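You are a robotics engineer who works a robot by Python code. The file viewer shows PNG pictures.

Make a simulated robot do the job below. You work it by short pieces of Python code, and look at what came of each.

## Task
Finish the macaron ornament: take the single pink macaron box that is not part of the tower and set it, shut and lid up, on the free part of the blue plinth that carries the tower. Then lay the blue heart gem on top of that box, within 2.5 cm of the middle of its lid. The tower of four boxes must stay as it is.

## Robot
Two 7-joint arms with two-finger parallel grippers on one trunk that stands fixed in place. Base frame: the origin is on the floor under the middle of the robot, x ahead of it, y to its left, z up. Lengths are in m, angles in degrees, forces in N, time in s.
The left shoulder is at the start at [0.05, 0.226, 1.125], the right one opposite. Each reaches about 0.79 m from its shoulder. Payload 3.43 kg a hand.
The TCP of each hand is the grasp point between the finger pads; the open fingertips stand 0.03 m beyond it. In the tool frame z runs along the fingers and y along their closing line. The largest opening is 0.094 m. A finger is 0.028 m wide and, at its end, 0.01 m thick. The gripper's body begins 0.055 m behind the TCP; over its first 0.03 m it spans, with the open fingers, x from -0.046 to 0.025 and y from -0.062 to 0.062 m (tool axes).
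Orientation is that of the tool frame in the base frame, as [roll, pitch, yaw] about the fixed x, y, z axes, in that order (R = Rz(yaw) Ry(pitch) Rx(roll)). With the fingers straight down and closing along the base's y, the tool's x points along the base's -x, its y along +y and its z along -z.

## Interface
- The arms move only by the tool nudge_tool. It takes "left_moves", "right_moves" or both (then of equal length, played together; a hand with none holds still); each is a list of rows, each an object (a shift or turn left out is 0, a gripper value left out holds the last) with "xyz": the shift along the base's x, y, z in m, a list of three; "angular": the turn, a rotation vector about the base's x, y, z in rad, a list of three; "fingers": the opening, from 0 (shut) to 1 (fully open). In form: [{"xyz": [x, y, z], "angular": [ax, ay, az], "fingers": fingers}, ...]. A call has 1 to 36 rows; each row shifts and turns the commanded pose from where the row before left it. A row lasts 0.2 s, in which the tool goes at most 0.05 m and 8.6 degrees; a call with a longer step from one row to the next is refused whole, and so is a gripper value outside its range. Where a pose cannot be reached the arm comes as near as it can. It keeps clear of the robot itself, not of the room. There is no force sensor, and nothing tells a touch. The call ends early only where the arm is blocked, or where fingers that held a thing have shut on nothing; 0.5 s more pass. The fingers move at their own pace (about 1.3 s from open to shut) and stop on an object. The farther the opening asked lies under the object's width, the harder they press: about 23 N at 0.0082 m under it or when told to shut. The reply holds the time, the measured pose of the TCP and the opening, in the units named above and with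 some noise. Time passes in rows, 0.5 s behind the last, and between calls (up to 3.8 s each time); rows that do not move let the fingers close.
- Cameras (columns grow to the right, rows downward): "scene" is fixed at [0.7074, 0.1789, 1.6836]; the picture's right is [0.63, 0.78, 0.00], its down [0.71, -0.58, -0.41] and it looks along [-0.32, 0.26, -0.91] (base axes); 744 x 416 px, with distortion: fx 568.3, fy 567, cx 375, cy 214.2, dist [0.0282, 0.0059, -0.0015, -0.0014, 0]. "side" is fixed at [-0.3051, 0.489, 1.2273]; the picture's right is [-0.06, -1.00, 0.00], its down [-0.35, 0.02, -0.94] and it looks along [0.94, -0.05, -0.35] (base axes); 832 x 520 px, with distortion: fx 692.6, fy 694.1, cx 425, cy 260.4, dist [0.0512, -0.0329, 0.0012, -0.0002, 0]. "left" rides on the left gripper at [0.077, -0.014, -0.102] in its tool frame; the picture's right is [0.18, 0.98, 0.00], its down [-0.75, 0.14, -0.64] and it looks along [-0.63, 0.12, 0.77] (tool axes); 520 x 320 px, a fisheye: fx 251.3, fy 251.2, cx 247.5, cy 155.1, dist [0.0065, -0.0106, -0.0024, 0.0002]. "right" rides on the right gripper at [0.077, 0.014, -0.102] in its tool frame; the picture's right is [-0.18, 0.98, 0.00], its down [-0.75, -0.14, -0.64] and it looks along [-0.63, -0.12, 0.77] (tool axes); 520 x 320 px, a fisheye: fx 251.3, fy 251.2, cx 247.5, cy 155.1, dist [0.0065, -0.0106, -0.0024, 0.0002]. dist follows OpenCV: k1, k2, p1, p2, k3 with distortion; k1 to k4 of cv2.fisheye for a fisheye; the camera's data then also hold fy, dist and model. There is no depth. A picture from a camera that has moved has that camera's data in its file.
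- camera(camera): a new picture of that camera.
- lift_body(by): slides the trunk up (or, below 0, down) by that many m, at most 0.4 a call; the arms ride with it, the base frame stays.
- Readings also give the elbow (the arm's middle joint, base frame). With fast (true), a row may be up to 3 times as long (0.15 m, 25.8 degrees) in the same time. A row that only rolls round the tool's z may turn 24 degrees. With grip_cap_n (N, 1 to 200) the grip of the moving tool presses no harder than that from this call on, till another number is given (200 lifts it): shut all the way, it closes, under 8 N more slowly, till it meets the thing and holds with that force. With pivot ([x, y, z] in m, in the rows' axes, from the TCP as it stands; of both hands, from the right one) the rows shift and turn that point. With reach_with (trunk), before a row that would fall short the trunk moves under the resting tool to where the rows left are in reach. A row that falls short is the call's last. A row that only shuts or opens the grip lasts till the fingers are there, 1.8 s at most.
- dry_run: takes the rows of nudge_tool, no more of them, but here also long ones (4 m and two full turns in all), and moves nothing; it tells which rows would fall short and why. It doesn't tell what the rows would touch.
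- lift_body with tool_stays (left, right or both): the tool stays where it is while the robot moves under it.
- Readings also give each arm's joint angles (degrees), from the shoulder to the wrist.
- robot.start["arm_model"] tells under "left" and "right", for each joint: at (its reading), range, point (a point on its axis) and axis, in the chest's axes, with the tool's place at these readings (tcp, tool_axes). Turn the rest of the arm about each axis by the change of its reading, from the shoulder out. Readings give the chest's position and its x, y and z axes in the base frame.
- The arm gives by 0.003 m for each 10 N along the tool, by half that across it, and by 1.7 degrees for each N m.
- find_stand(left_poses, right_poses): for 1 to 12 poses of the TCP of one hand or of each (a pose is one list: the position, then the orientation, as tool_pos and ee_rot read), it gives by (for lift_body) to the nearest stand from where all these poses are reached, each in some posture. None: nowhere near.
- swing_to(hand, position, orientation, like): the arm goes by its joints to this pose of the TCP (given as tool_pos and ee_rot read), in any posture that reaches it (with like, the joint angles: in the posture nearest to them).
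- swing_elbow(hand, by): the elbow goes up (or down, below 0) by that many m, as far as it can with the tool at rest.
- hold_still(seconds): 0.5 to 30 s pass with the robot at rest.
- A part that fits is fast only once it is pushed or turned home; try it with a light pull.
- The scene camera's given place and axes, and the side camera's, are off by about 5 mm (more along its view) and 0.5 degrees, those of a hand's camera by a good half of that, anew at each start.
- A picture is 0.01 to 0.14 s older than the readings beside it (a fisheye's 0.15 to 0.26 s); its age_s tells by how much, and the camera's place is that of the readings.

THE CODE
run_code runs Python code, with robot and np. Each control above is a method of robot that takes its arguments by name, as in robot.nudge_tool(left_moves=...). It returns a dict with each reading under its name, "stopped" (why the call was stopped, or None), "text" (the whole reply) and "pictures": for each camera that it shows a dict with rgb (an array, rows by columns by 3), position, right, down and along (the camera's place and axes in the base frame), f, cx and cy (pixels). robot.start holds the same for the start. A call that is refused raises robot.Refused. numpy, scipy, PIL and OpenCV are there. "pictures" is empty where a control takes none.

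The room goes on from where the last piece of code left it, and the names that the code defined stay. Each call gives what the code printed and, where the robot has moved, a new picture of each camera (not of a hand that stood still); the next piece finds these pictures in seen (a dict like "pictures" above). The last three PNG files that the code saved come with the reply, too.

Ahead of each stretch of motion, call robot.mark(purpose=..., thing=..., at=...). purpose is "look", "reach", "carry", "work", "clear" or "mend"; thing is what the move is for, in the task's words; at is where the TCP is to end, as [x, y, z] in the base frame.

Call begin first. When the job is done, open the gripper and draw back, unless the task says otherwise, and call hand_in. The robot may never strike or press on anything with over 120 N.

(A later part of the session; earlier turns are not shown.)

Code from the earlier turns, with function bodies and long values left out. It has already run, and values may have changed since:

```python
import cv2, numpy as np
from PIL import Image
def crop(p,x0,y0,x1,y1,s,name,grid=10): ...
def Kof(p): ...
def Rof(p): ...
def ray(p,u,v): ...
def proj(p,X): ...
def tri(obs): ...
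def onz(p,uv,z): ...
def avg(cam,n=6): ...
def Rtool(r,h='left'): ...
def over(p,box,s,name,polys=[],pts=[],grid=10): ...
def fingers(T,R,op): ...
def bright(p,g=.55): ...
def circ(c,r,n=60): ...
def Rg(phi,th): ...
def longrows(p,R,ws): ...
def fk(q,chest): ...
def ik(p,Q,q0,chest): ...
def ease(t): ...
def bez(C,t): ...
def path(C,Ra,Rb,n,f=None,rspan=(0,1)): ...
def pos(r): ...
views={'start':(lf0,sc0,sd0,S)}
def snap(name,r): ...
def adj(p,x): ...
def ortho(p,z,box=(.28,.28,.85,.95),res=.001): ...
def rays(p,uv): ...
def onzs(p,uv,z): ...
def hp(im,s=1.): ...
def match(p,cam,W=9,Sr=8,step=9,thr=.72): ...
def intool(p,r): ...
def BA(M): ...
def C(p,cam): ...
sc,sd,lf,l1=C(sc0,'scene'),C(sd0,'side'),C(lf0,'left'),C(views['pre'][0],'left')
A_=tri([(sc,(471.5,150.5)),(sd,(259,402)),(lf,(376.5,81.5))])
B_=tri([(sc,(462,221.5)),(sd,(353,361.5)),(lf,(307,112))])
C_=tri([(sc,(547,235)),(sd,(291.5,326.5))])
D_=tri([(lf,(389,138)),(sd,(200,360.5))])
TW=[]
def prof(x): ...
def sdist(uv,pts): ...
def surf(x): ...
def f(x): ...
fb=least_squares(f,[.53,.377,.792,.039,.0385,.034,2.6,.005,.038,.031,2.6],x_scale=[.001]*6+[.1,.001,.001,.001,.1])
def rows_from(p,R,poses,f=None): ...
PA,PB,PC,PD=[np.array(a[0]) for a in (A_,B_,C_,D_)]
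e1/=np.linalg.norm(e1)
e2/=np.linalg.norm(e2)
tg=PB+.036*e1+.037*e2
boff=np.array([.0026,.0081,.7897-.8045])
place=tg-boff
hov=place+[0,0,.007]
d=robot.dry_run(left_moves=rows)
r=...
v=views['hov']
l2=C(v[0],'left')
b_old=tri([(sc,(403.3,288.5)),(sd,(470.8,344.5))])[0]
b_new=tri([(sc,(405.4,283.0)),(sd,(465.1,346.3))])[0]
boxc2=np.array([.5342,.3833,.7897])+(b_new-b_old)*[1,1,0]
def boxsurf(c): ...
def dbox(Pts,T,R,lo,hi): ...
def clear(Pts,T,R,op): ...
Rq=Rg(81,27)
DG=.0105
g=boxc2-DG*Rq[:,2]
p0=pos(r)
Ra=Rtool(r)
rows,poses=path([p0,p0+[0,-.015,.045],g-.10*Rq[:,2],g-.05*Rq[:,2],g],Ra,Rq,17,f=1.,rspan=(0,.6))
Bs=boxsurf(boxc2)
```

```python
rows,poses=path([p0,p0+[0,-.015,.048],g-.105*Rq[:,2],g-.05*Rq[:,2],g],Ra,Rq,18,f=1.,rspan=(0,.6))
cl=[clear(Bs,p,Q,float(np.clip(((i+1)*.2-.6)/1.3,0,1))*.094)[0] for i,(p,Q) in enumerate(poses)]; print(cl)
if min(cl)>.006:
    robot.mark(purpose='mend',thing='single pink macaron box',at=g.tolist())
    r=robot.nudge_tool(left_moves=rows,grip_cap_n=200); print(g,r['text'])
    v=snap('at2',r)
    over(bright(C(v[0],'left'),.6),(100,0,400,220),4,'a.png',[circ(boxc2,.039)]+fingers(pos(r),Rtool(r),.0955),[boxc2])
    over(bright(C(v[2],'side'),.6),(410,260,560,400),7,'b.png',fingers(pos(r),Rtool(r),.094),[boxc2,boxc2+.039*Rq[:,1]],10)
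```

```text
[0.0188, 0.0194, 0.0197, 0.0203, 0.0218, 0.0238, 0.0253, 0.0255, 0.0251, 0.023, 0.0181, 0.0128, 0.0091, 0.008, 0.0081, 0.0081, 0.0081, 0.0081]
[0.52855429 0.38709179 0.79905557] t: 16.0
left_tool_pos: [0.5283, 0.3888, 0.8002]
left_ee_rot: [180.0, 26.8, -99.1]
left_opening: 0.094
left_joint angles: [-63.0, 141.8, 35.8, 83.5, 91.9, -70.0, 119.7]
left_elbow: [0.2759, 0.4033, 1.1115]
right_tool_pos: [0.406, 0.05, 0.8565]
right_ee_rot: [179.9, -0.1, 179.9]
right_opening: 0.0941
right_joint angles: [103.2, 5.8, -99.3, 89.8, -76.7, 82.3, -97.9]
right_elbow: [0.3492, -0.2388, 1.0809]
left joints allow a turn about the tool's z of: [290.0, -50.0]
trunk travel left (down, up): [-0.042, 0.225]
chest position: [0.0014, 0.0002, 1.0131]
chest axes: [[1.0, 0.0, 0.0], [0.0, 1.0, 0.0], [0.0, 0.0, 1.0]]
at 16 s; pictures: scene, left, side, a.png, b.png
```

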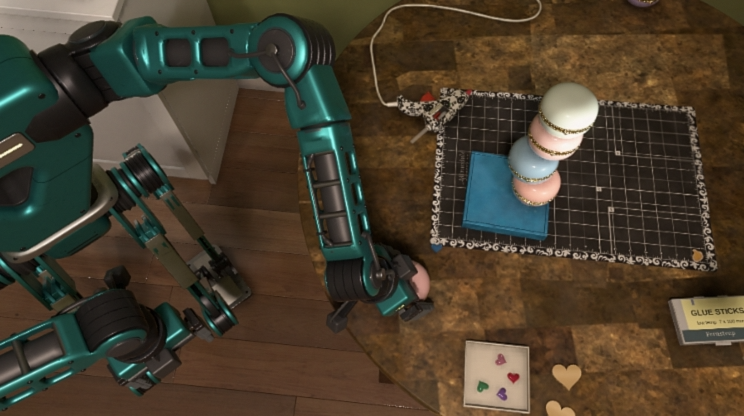

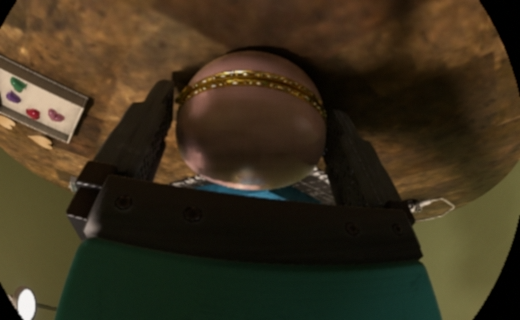

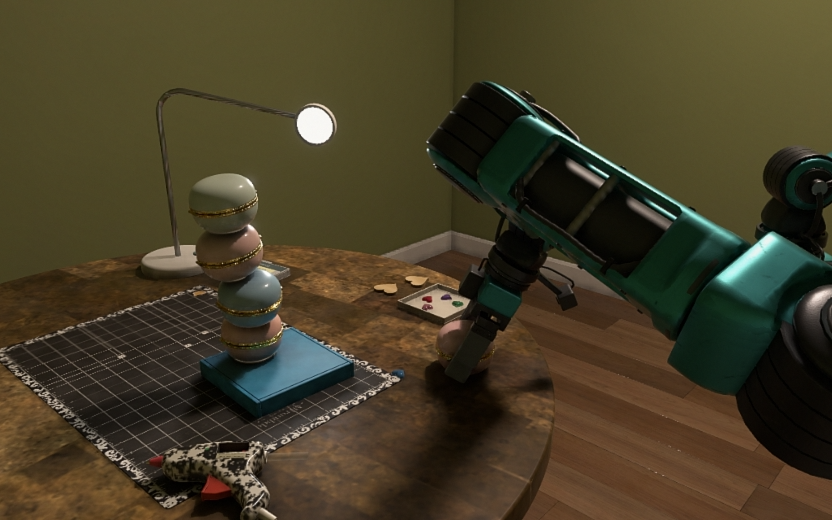

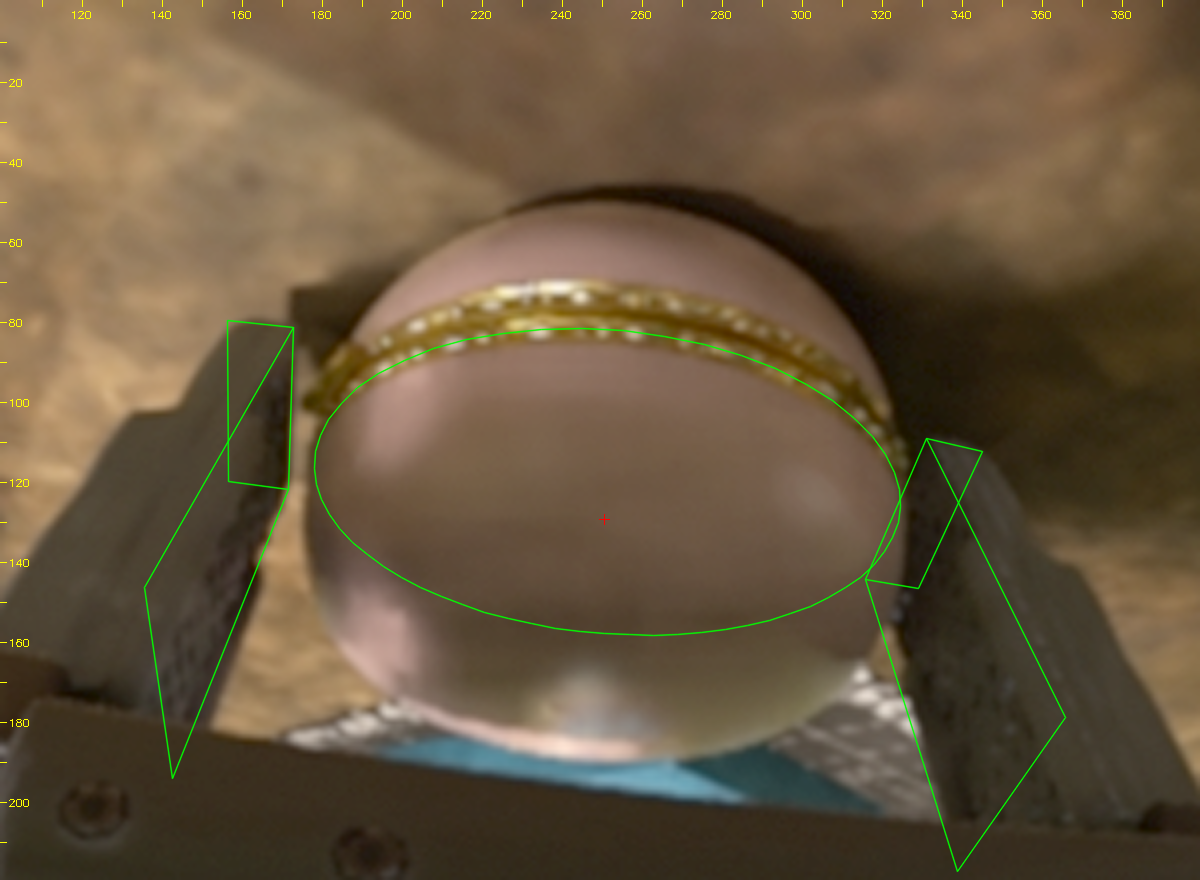

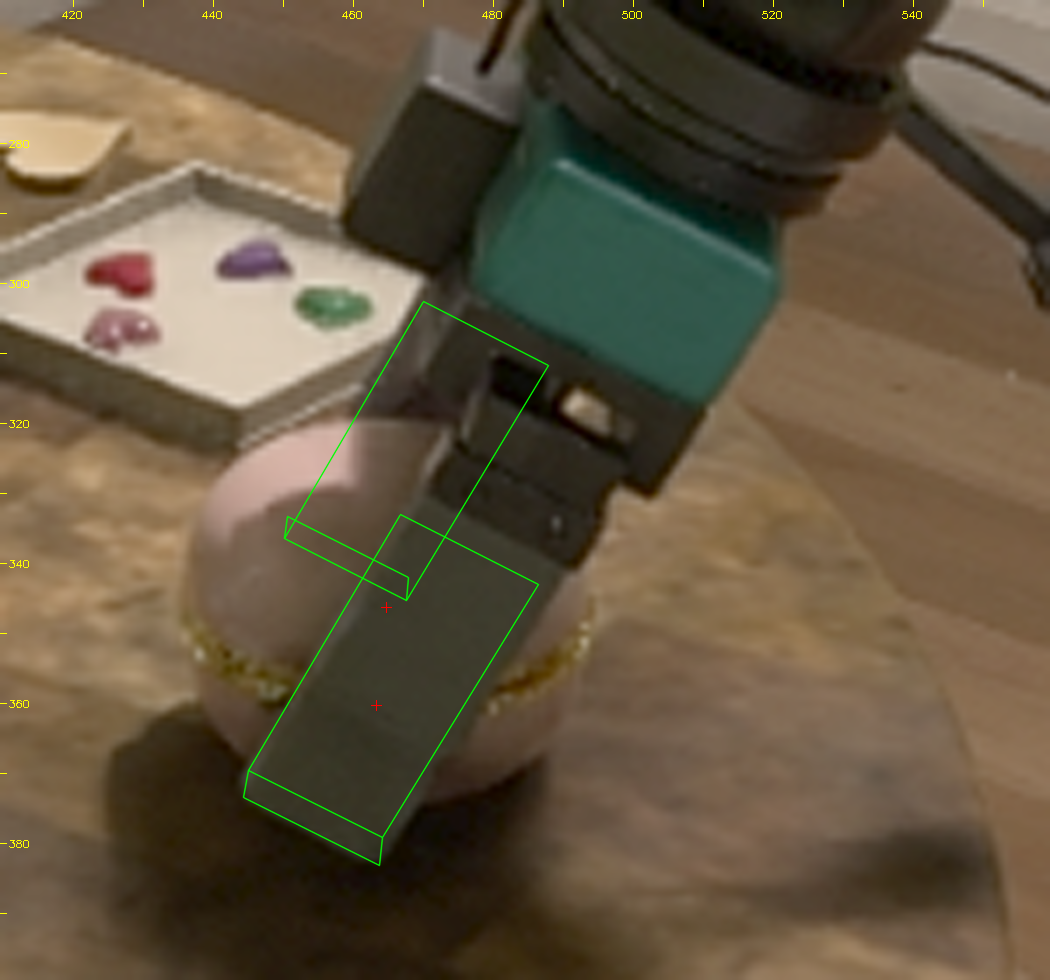

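```python
dl=np.array([0,-.0017,-.0016])
robot.mark(purpose='mend',thing='single pink macaron box',at=(pos(r)+dl).tolist())
r=robot.nudge_tool(left_moves=[{'xyz':dl.tolist(),'fingers':.93},{'fingers':0.}]); print(r['text'])
rg_=r; snap('grip',r)
if .070<r['left_opening']<.085:
    robot.mark(purpose='carry',thing='single pink macaron box',at=(pos(r)+[0,.008,.032]).tolist())
    rows,_=path([[0,0,0],[0,0,.02],[0,.008,.032]],Rq,Rq,7)
    r=robot.nudge_tool(left_moves=rows); print(r['text'])
    v=snap('lift',r)
    Image.fromarray(np.hstack([cv2.resize(bright(views[k][0],.6)['rgb'][30:210,140:370],None,fx=3,fy=3,interpolation=cv2.INTER_CUBIC) for k in ('grip','lift')])).save('a.png')
    Image.fromarray(np.hstack([cv2.resize(bright(views[k][2],.6)['rgb'][280:400,410:520],None,fx=6,fy=6,interpolation=cv2.INTER_CUBIC) for k in ('grip','lift')])).save('b.png')
```

```text
t: 17.2
left_tool_pos: [0.5277, 0.3879, 0.7986]
left_ee_rot: [180.0, 26.8, -99.1]
left_opening: 0.0786
left_joint angles: [-63.3, 142.1, 35.8, 83.5, 91.8, -69.9, 120.0]
left_elbow: [0.2784, 0.4041, 1.1092]
right_tool_pos: [0.406, 0.05, 0.8565]
right_ee_rot: [179.9, -0.1, 179.9]
right_opening: 0.0941
right_joint angles: [103.2, 5.8, -99.3, 89.8, -76.7, 82.3, -97.9]
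right_elbow: [0.3457, -0.2363, 1.0815]
left joints allow a turn about the tool's z of: [290.0, -50.0]
trunk travel left (down, up): [-0.042, 0.225]
chest position: [0.0014, 0.0002, 1.0131]
chest axes: [[1.0, 0.0, 0.0], [0.0, 1.0, 0.0], [0.0, 0.0, 1.0]]
t: 18.9
left_tool_pos: [0.5271, 0.3952, 0.8306]
left_ee_rot: [179.9, 26.8, -99.2]
left_opening: 0.0786
left_joint angles: [-59.2, 140.8, 36.0, 83.6, 93.3, -72.8, 116.7]
left_elbow: [0.267, 0.4103, 1.1268]
right_tool_pos: [0.4061, 0.05, 0.8565]
right_ee_rot: [179.9, -0.1, 179.9]
right_opening: 0.0941
right_joint angles: [103.2, 5.8, -99.3, 89.8, -76.7, 82.3, -97.9]
right_elbow: [0.3453, -0.2367, 1.081]
left joints allow a turn about the tool's z of: [280.0, -50.0]
trunk travel left (down, up): [-0.042, 0.225]
chest position: [0.0015, 0.0003, 1.0131]
chest axes: [[1.0, 0.0, -0.0001], [0.0, 1.0, -0.0001], [0.0001, 0.0001, 1.0]]
at 19 s; pictures: scene, left, side, a.png, b.png
```

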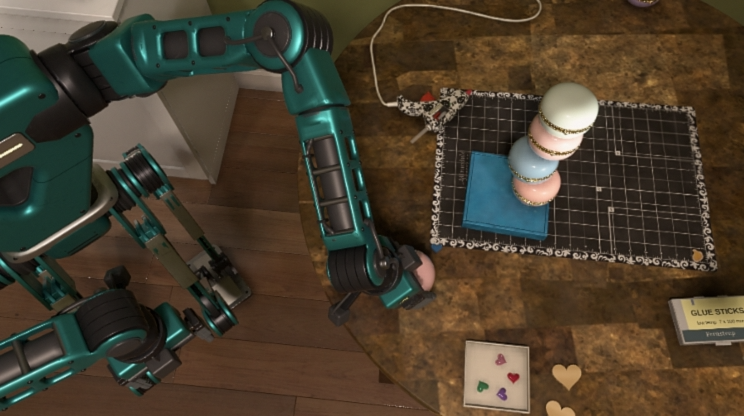

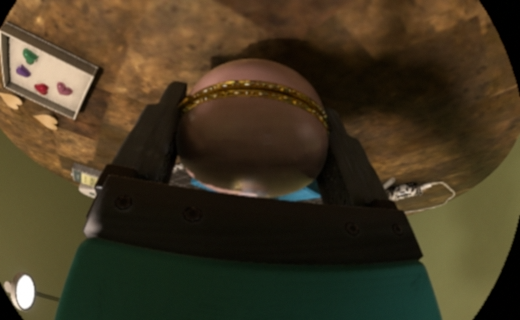

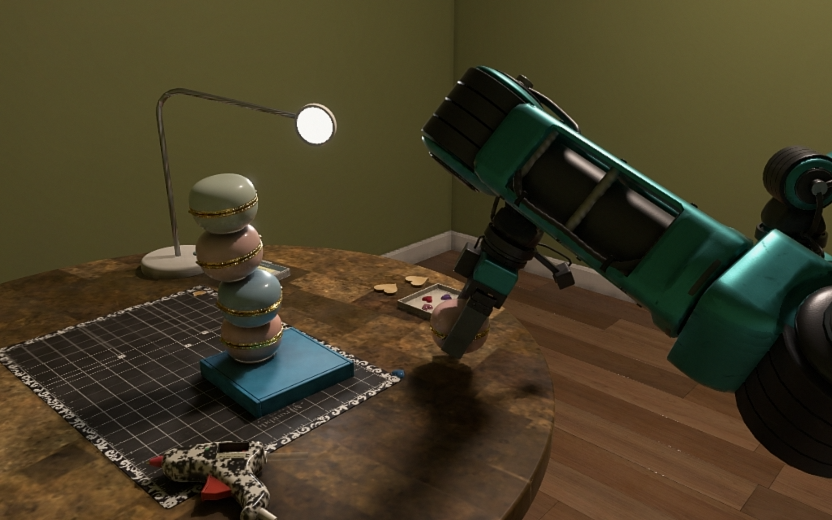

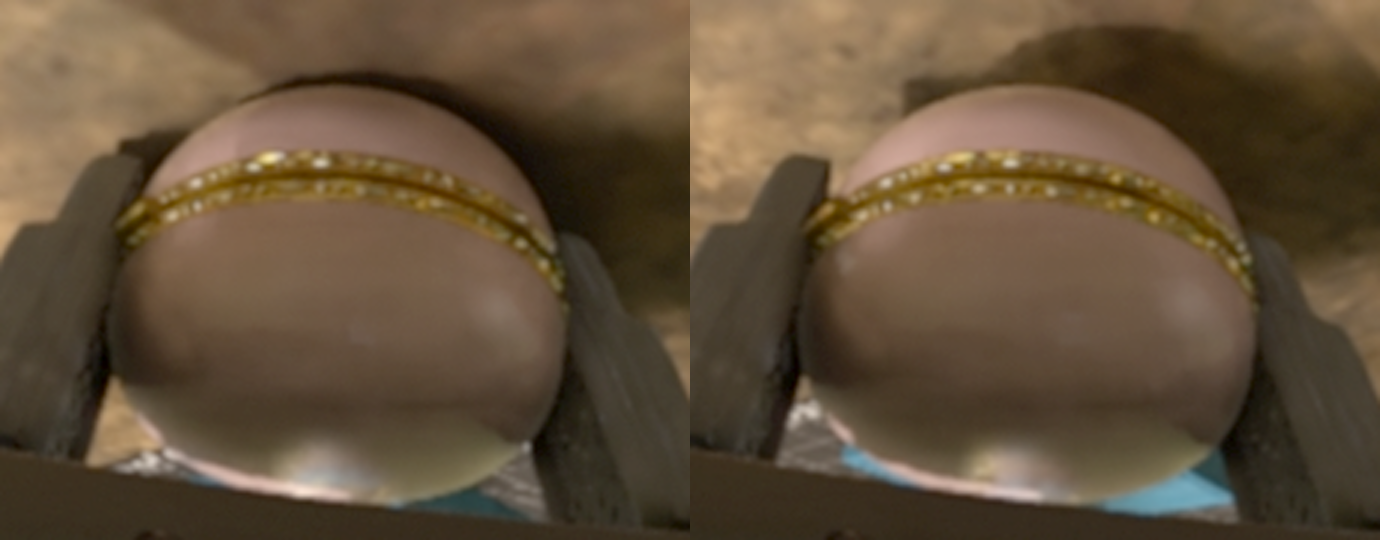

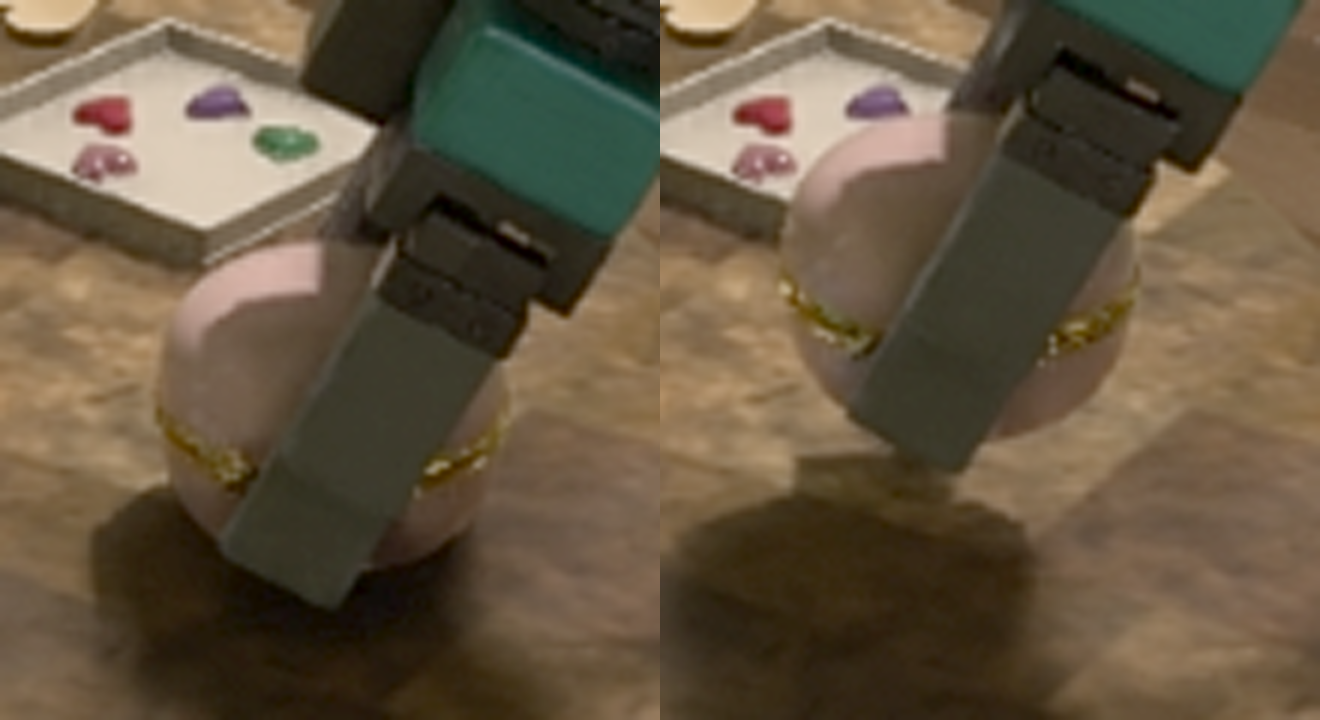

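```python
boff=np.array([.0008,.004,.7897-.7986]); place=tg-boff; hov=place+[0,0,.006]
p0=pos(r)
rows,poses=path([p0,p0+[-.004,.05,.005],hov+[0,-.04,.006],hov],Rq,Rq,16)
TS=np.vstack([t+(boxsurf([0,0,0]))*1.06 for t in TW])
print(clear(TS,place,Rq,.094),clear(TS,hov,Rq,.094))
d=robot.dry_run(left_moves=rows); print(d['text'])
robot.mark(purpose='carry',thing='single pink macaron box',at=place.tolist())
if 'every row' in d['text']:
    r=robot.nudge_tool(left_moves=rows); print(hov,r['text'])
    v=snap('hov2',r); PL=[PA,PB,PC,PD,PA]
    over(bright(C(v[0],'left'),.6),(100,0,400,220),4,'a.png',[circ(pos(r)+boff,.039),PL],[])
    over(bright(C(v[2],'side'),.6),(190,220,430,420),5,'b.png',[circ(pos(r)+boff,.039),circ([*tg[:2],.7838],.026),PL],[],10)
    over(bright(C(v[1],'scene'),.7),(410,110,600,270),6,'c.png',[circ(pos(r)+boff,.039),PL],[],10)
```

```text
(0.0323, 0.0251) (0.0313, 0.0263)
every row is in reach
[0.50858722 0.58730287 0.8274    ] t: 22.4
left_tool_pos: [0.5083, 0.5865, 0.8254]
left_ee_rot: [180.0, 26.9, -99.1]
left_opening: 0.0786
left_joint angles: [-60.1, 125.6, 31.3, 65.4, 92.3, -65.3, 88.6]
left_elbow: [0.2199, 0.4655, 1.0921]
right_tool_pos: [0.4061, 0.05, 0.8565]
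right_ee_rot: [179.9, -0.1, 179.9]
right_opening: 0.0941
right_joint angles: [103.2, 5.8, -99.3, 89.8, -76.7, 82.3, -97.9]
right_elbow: [0.3453, -0.2367, 1.081]
left joints allow a turn about the tool's z of: [260.0, -80.0]
trunk travel left (down, up): [-0.042, 0.225]
chest position: [0.0014, 0.0003, 1.0131]
chest axes: [[1.0, 0.0, -0.0001], [0.0, 1.0, -0.0001], [0.0001, 0.0001, 1.0]]
at 22 s; pictures: scene, left, side, a.png, b.png, c.png
```

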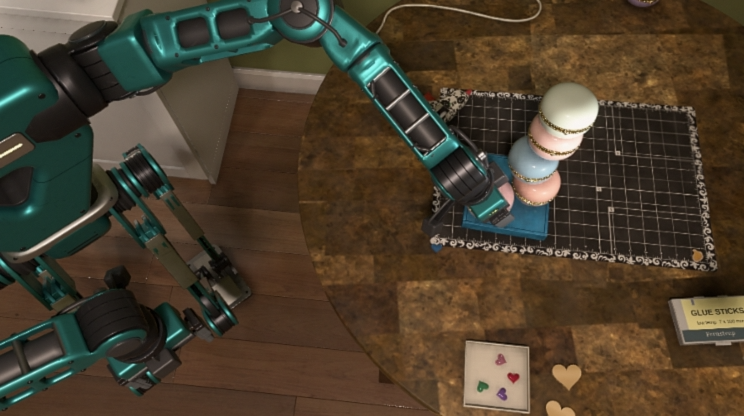

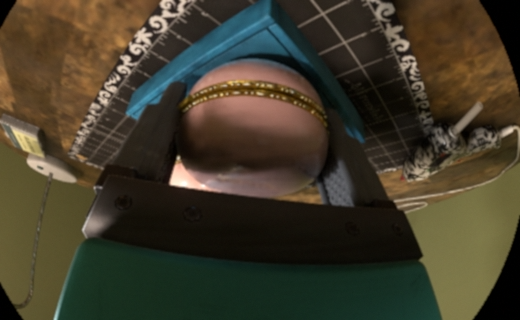

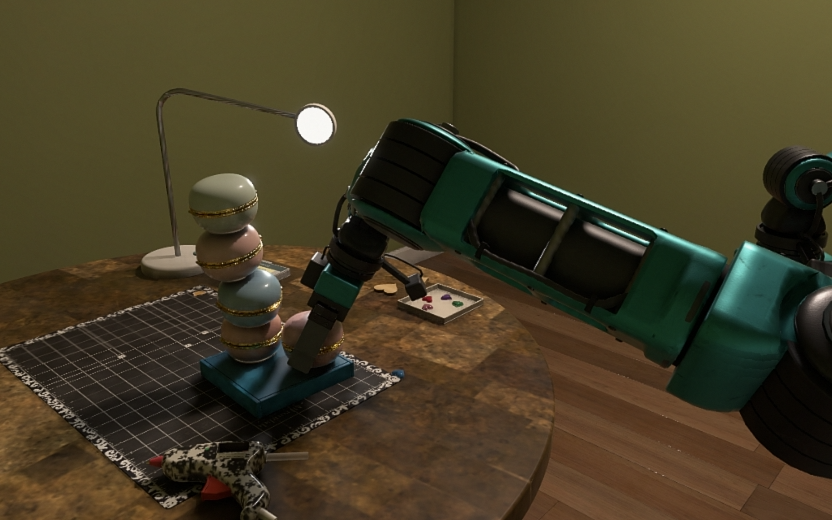

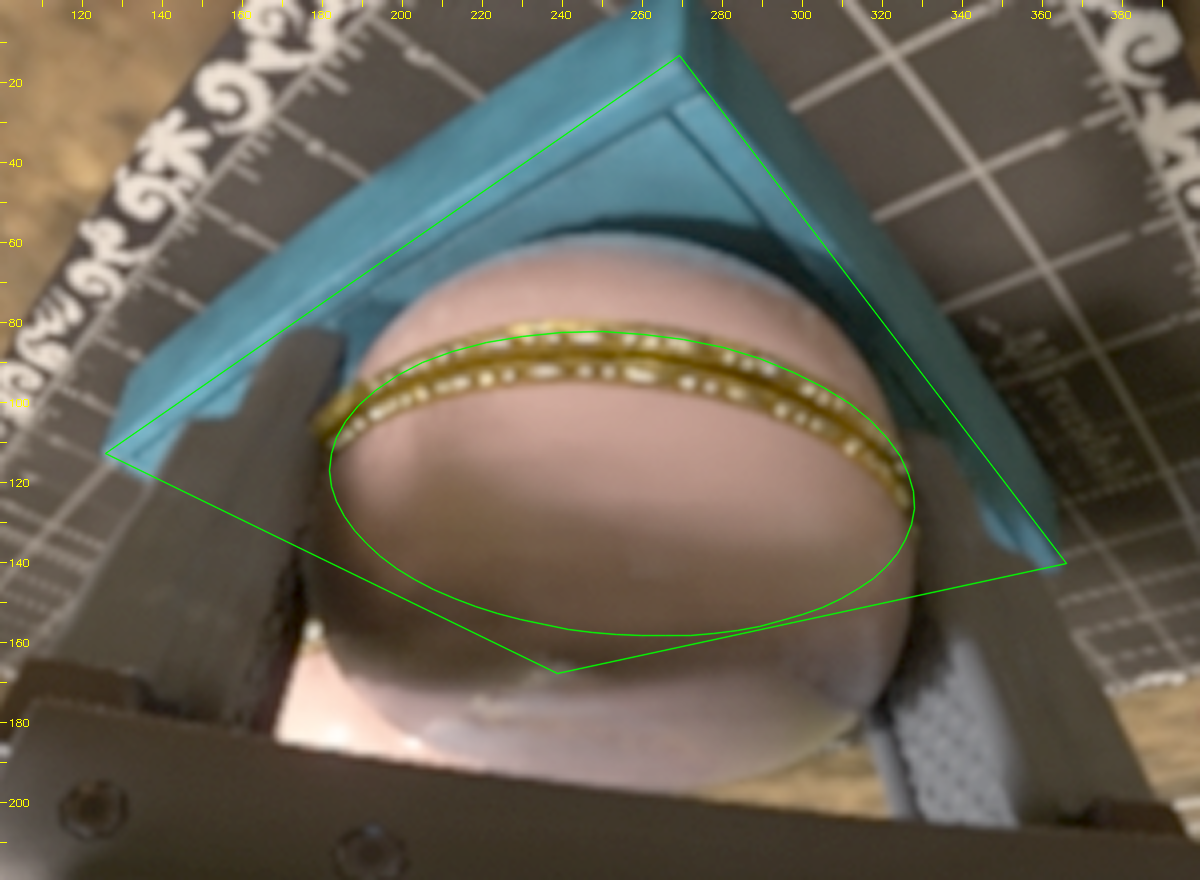

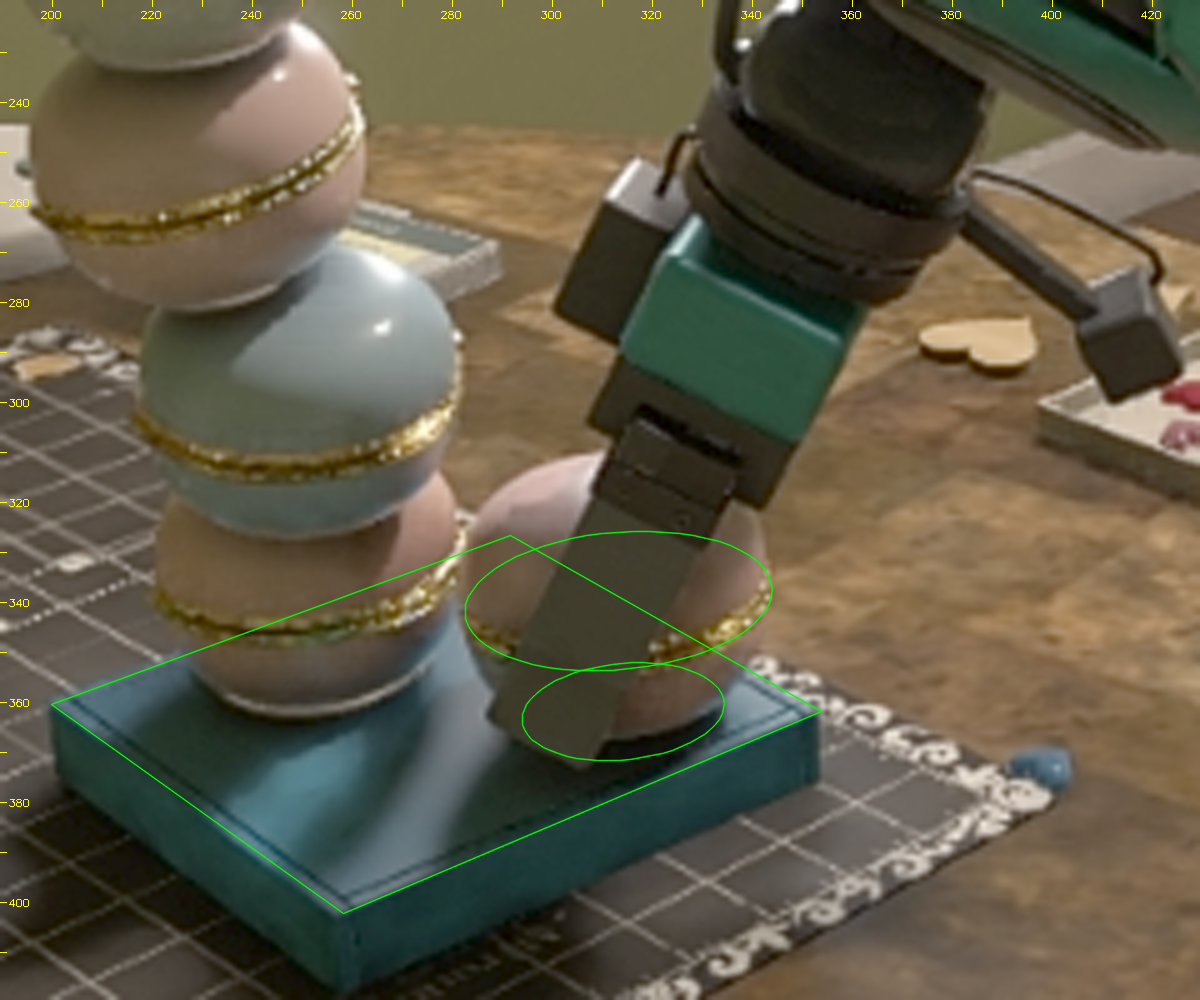

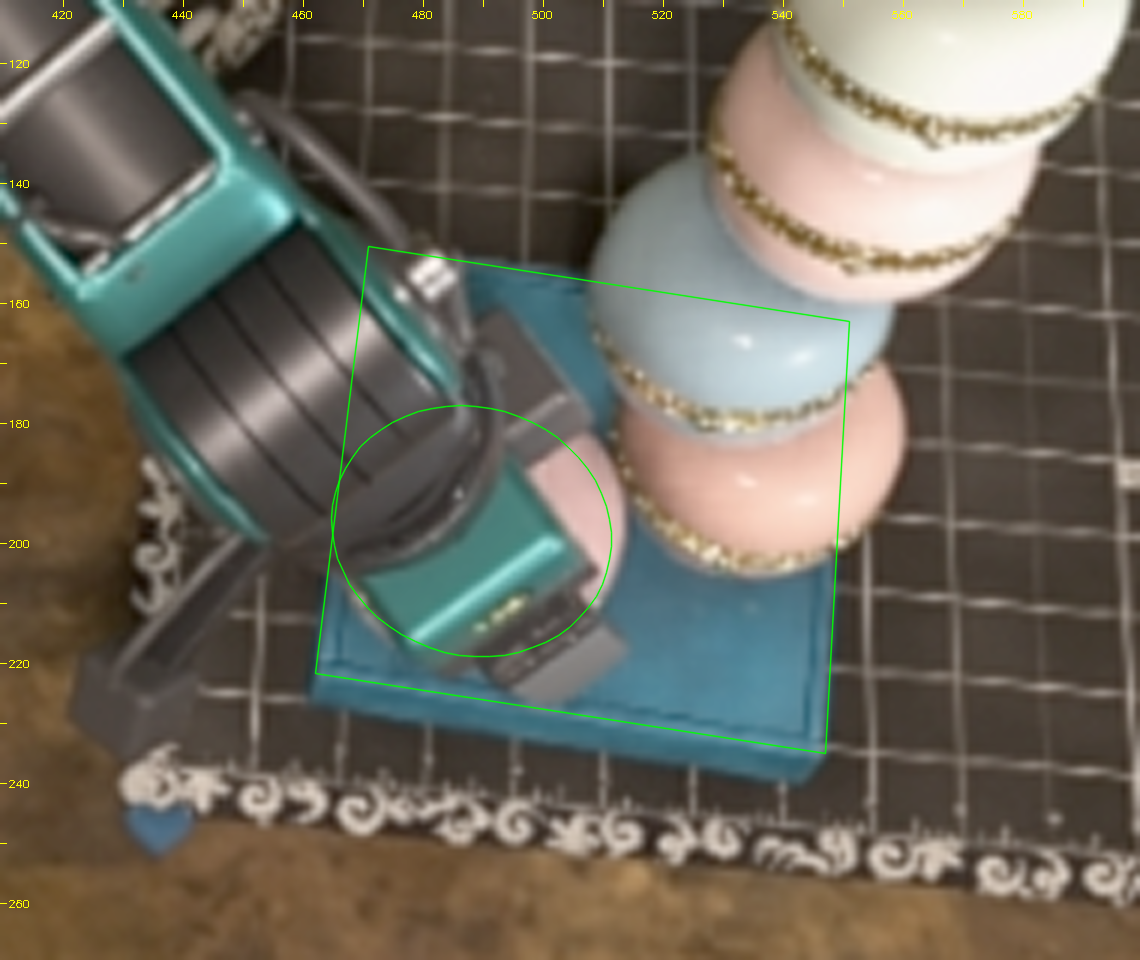

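```python
robot.mark(purpose='carry',thing='single pink macaron box',at=place.tolist())
rows,_=path([[0,0,0],[0,0,-.0062]],Rq,Rq,4)
r=robot.nudge_tool(left_moves=rows); print(r['text'])
v=snap('down',r)
Image.fromarray(np.hstack([cv2.resize(bright(views[k][0],.6)['rgb'][0:210,140:370],None,fx=3,fy=3,interpolation=cv2.INTER_CUBIC) for k in ('hov2','down')])).save('a.png')
Image.fromarray(np.hstack([cv2.resize(bright(views[k][2],.5)['rgb'][300:400,265:365],None,fx=7,fy=7,interpolation=cv2.INTER_CUBIC) for k in ('hov2','down')])).save('b.png')
print(views['hov2'][0]['position'],v[0]['position'])
```

```text
t: 23.4
left_tool_pos: [0.5099, 0.5872, 0.8201]
left_ee_rot: [-179.9, 27.0, -99.1]
left_opening: 0.0786
left_joint angles: [-60.9, 125.9, 31.4, 65.1, 92.4, -64.7, 88.8]
left_elbow: [0.2201, 0.4665, 1.0927]
right_tool_pos: [0.4059, 0.0499, 0.8567]
right_ee_rot: [179.9, -0.1, 179.9]
right_opening: 0.0941
right_joint angles: [103.2, 5.8, -99.3, 89.8, -76.7, 82.3, -97.9]
right_elbow: [0.3474, -0.2371, 1.0819]
left joints allow a turn about the tool's z of: [260.0, -80.0]
trunk travel left (down, up): [-0.042, 0.225]
chest position: [0.0013, 0.0001, 1.0131]
chest axes: [[1.0, 0.0, 0.0002], [0.0, 1.0, 0.0001], [-0.0002, -0.0001, 1.0]]
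[0.5057 0.4701 0.8827] [0.5049 0.4705 0.8769]
at 23 s; pictures: scene, left, side, a.png, b.png
```

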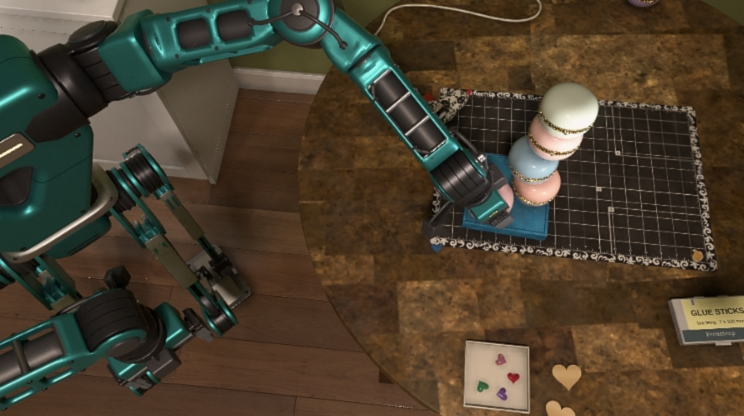

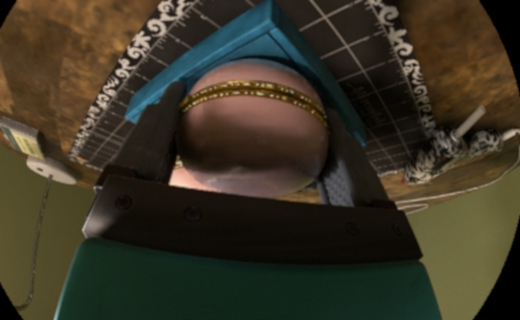

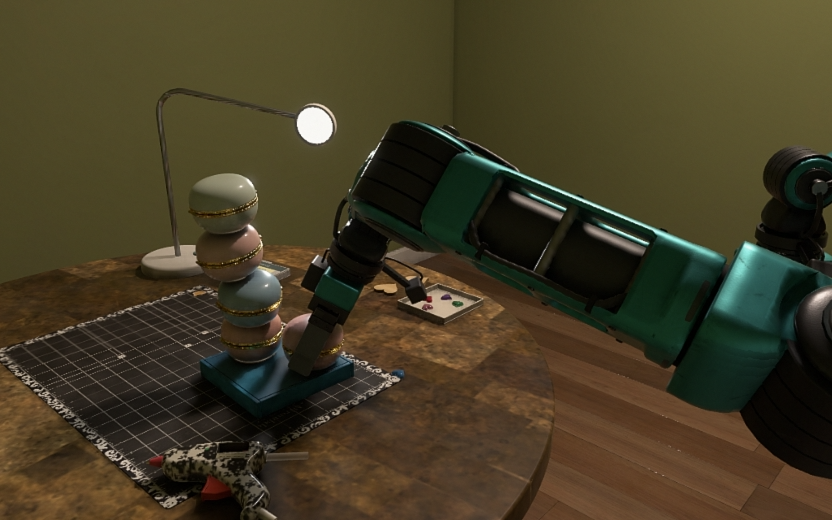

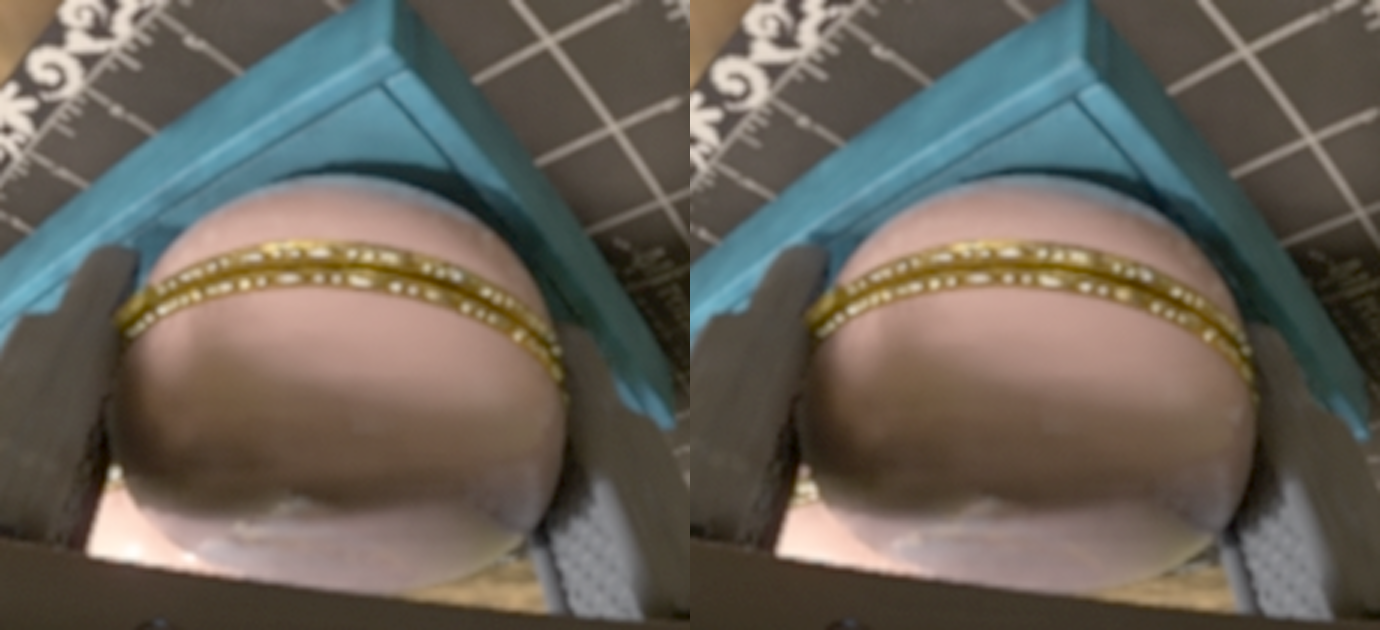

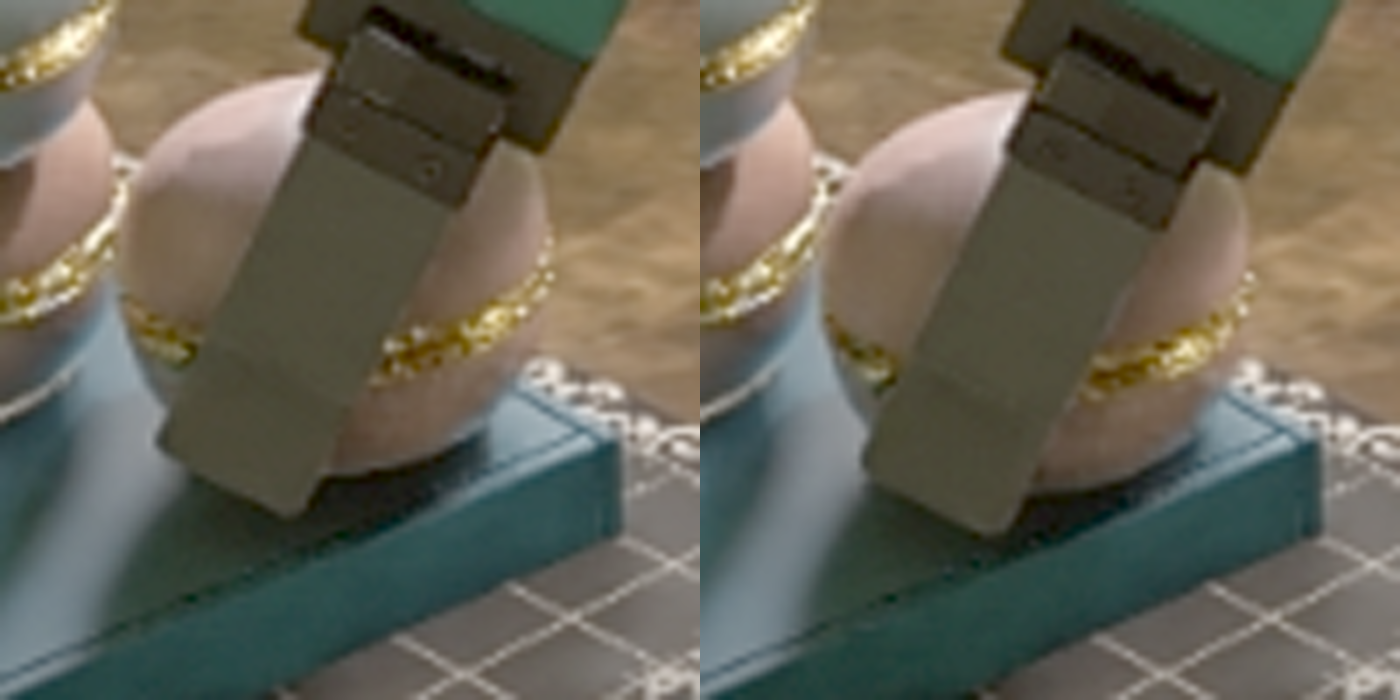

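```python
gem=np.array([.5084,.4811,.7640]); Rgem=Rg(131,7)
p0=pos(r); back=p0-.035*Rq[:,2]+np.array([-.0063,-.04,0])
gpre=gem+.003*e2+[0,0,.028]-Rgem@[.003,0,.03]
rows1,poses1=path([p0,p0-.03*Rq[:,2],back],Rq,Rq,6)
rows2,poses2=path([back,back+[0,-.04,.003],gpre+[0,0,.02],gpre],Rq,Rgem,11,f=lambda t:1-.62*ease(np.clip((t-.25)/.6,0,1)),rspan=(.1,1))
BS=boxsurf(tg)
for p,Q in poses1+poses2: print(p.round(3),clear(BS,p,Q,.094),clear(TS,p,Q,.094))
d=robot.dry_run(left_moves=rows1+rows2+[{'xyz':[0,0,-.03]}]); print(d['text'])
ok='every row' in d['text'] and min(min(clear(BS,p,Q,.094)) for p,Q in poses2)>.007
if ok:
    robot.mark(purpose='clear',thing='single pink macaron box',at=back.tolist())
    r=robot.nudge_tool(left_moves=[{'fingers':1.}]+rows1); print(r['text'][:160],r['stopped'])
    snap('back',r)
    if not r['stopped']:
        robot.mark(purpose='reach',thing='blue heart gem',at=gpre.tolist())
        r=robot.nudge_tool(left_moves=rows2); print(gpre,r['text'])
        v=snap('gpre',r)
        over(bright(C(v[0],'left'),.6),(190,30,320,140),8,'a.png',[],[gem],5)
        over(bright(C(v[2],'side'),.6),(190,220,450,420),5,'b.png',fingers(pos(r),Rtool(r),r['left_opening']),[],10)
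```

```text
[0.51  0.585 0.824] (0.0069, 0.0306) (0.0341, 0.0275)
[0.508 0.578 0.832] (0.0069, 0.0413) (0.0399, 0.0363)
[0.507 0.567 0.841] (0.007, 0.0545) (0.0512, 0.0504)
[0.504 0.551 0.847] (0.0099, 0.067) (0.066, 0.0669)
[0.502 0.538 0.851] (0.016, 0.0761) (0.0795, 0.0811)
[0.501 0.532 0.851] (0.0196, 0.0796) (0.0848, 0.0872)
[0.501 0.529 0.851] (0.0209, 0.081) (0.087, 0.0898)
[0.501 0.522 0.852] (0.0256, 0.0841) (0.0941, 0.096)
[0.502 0.513 0.851] (0.0324, 0.0869) (0.101, 0.1028)
[0.502 0.503 0.85 ] (0.0358, 0.0878) (0.1062, 0.1075)
[0.503 0.495 0.847] (0.0375, 0.0861) (0.1088, 0.1079)
[0.505 0.49  0.843] (0.0374, 0.0812) (0.1077, 0.1028)
[0.506 0.486 0.838] (0.0358, 0.0733) (0.1051, 0.0941)
[0.506 0.484 0.832] (0.0334, 0.0636) (0.102, 0.0857)
[0.507 0.483 0.827] (0.0304, 0.0539) (0.0997, 0.0789)
[0.507 0.483 0.824] (0.0276, 0.047) (0.0984, 0.0747)
[0.507 0.483 0.822] (0.0266, 0.0444) (0.0979, 0.0733)
every row is in reach
t: 25.7
left_tool_pos: [0.5011, 0.5312, 0.8511]
left_ee_rot: [-179.9, 27.0, -99.1]
left_opening: 0.0934
left_joint angles: [-52.2, 126.2, 29.9, 78.2, 89.6, -70. None
[0.50688888 0.48286245 0.82214199] t: 28.4
left_tool_pos: [0.5061, 0.4809, 0.8224]
left_ee_rot: [180.0, 7.1, -48.8]
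left_opening: 0.0364
left_joint angles: [-62.9, 129.9, 37.3, 63.9, 115.0, -76.3, 133.5]
left_elbow: [0.2384, 0.4498, 1.0915]
right_tool_pos: [0.4061, 0.05, 0.8565]
right_ee_rot: [179.9, -0.1, 179.9]
right_opening: 0.0941
right_joint angles: [103.2, 5.8, -99.3, 89.8, -76.7, 82.3, -97.9]
right_elbow: [0.3501, -0.2373, 1.0801]
left joints allow a turn about the tool's z of: [300.0, -40.0]
trunk travel left (down, up): [-0.042, 0.225]
chest position: [0.0015, 0.0002, 1.0131]
chest axes: [[1.0, 0.0, -0.0001], [0.0, 1.0, 0.0], [0.0001, 0.0, 1.0]]
at 28 s; pictures: scene, left, side, a.png, b.png
```

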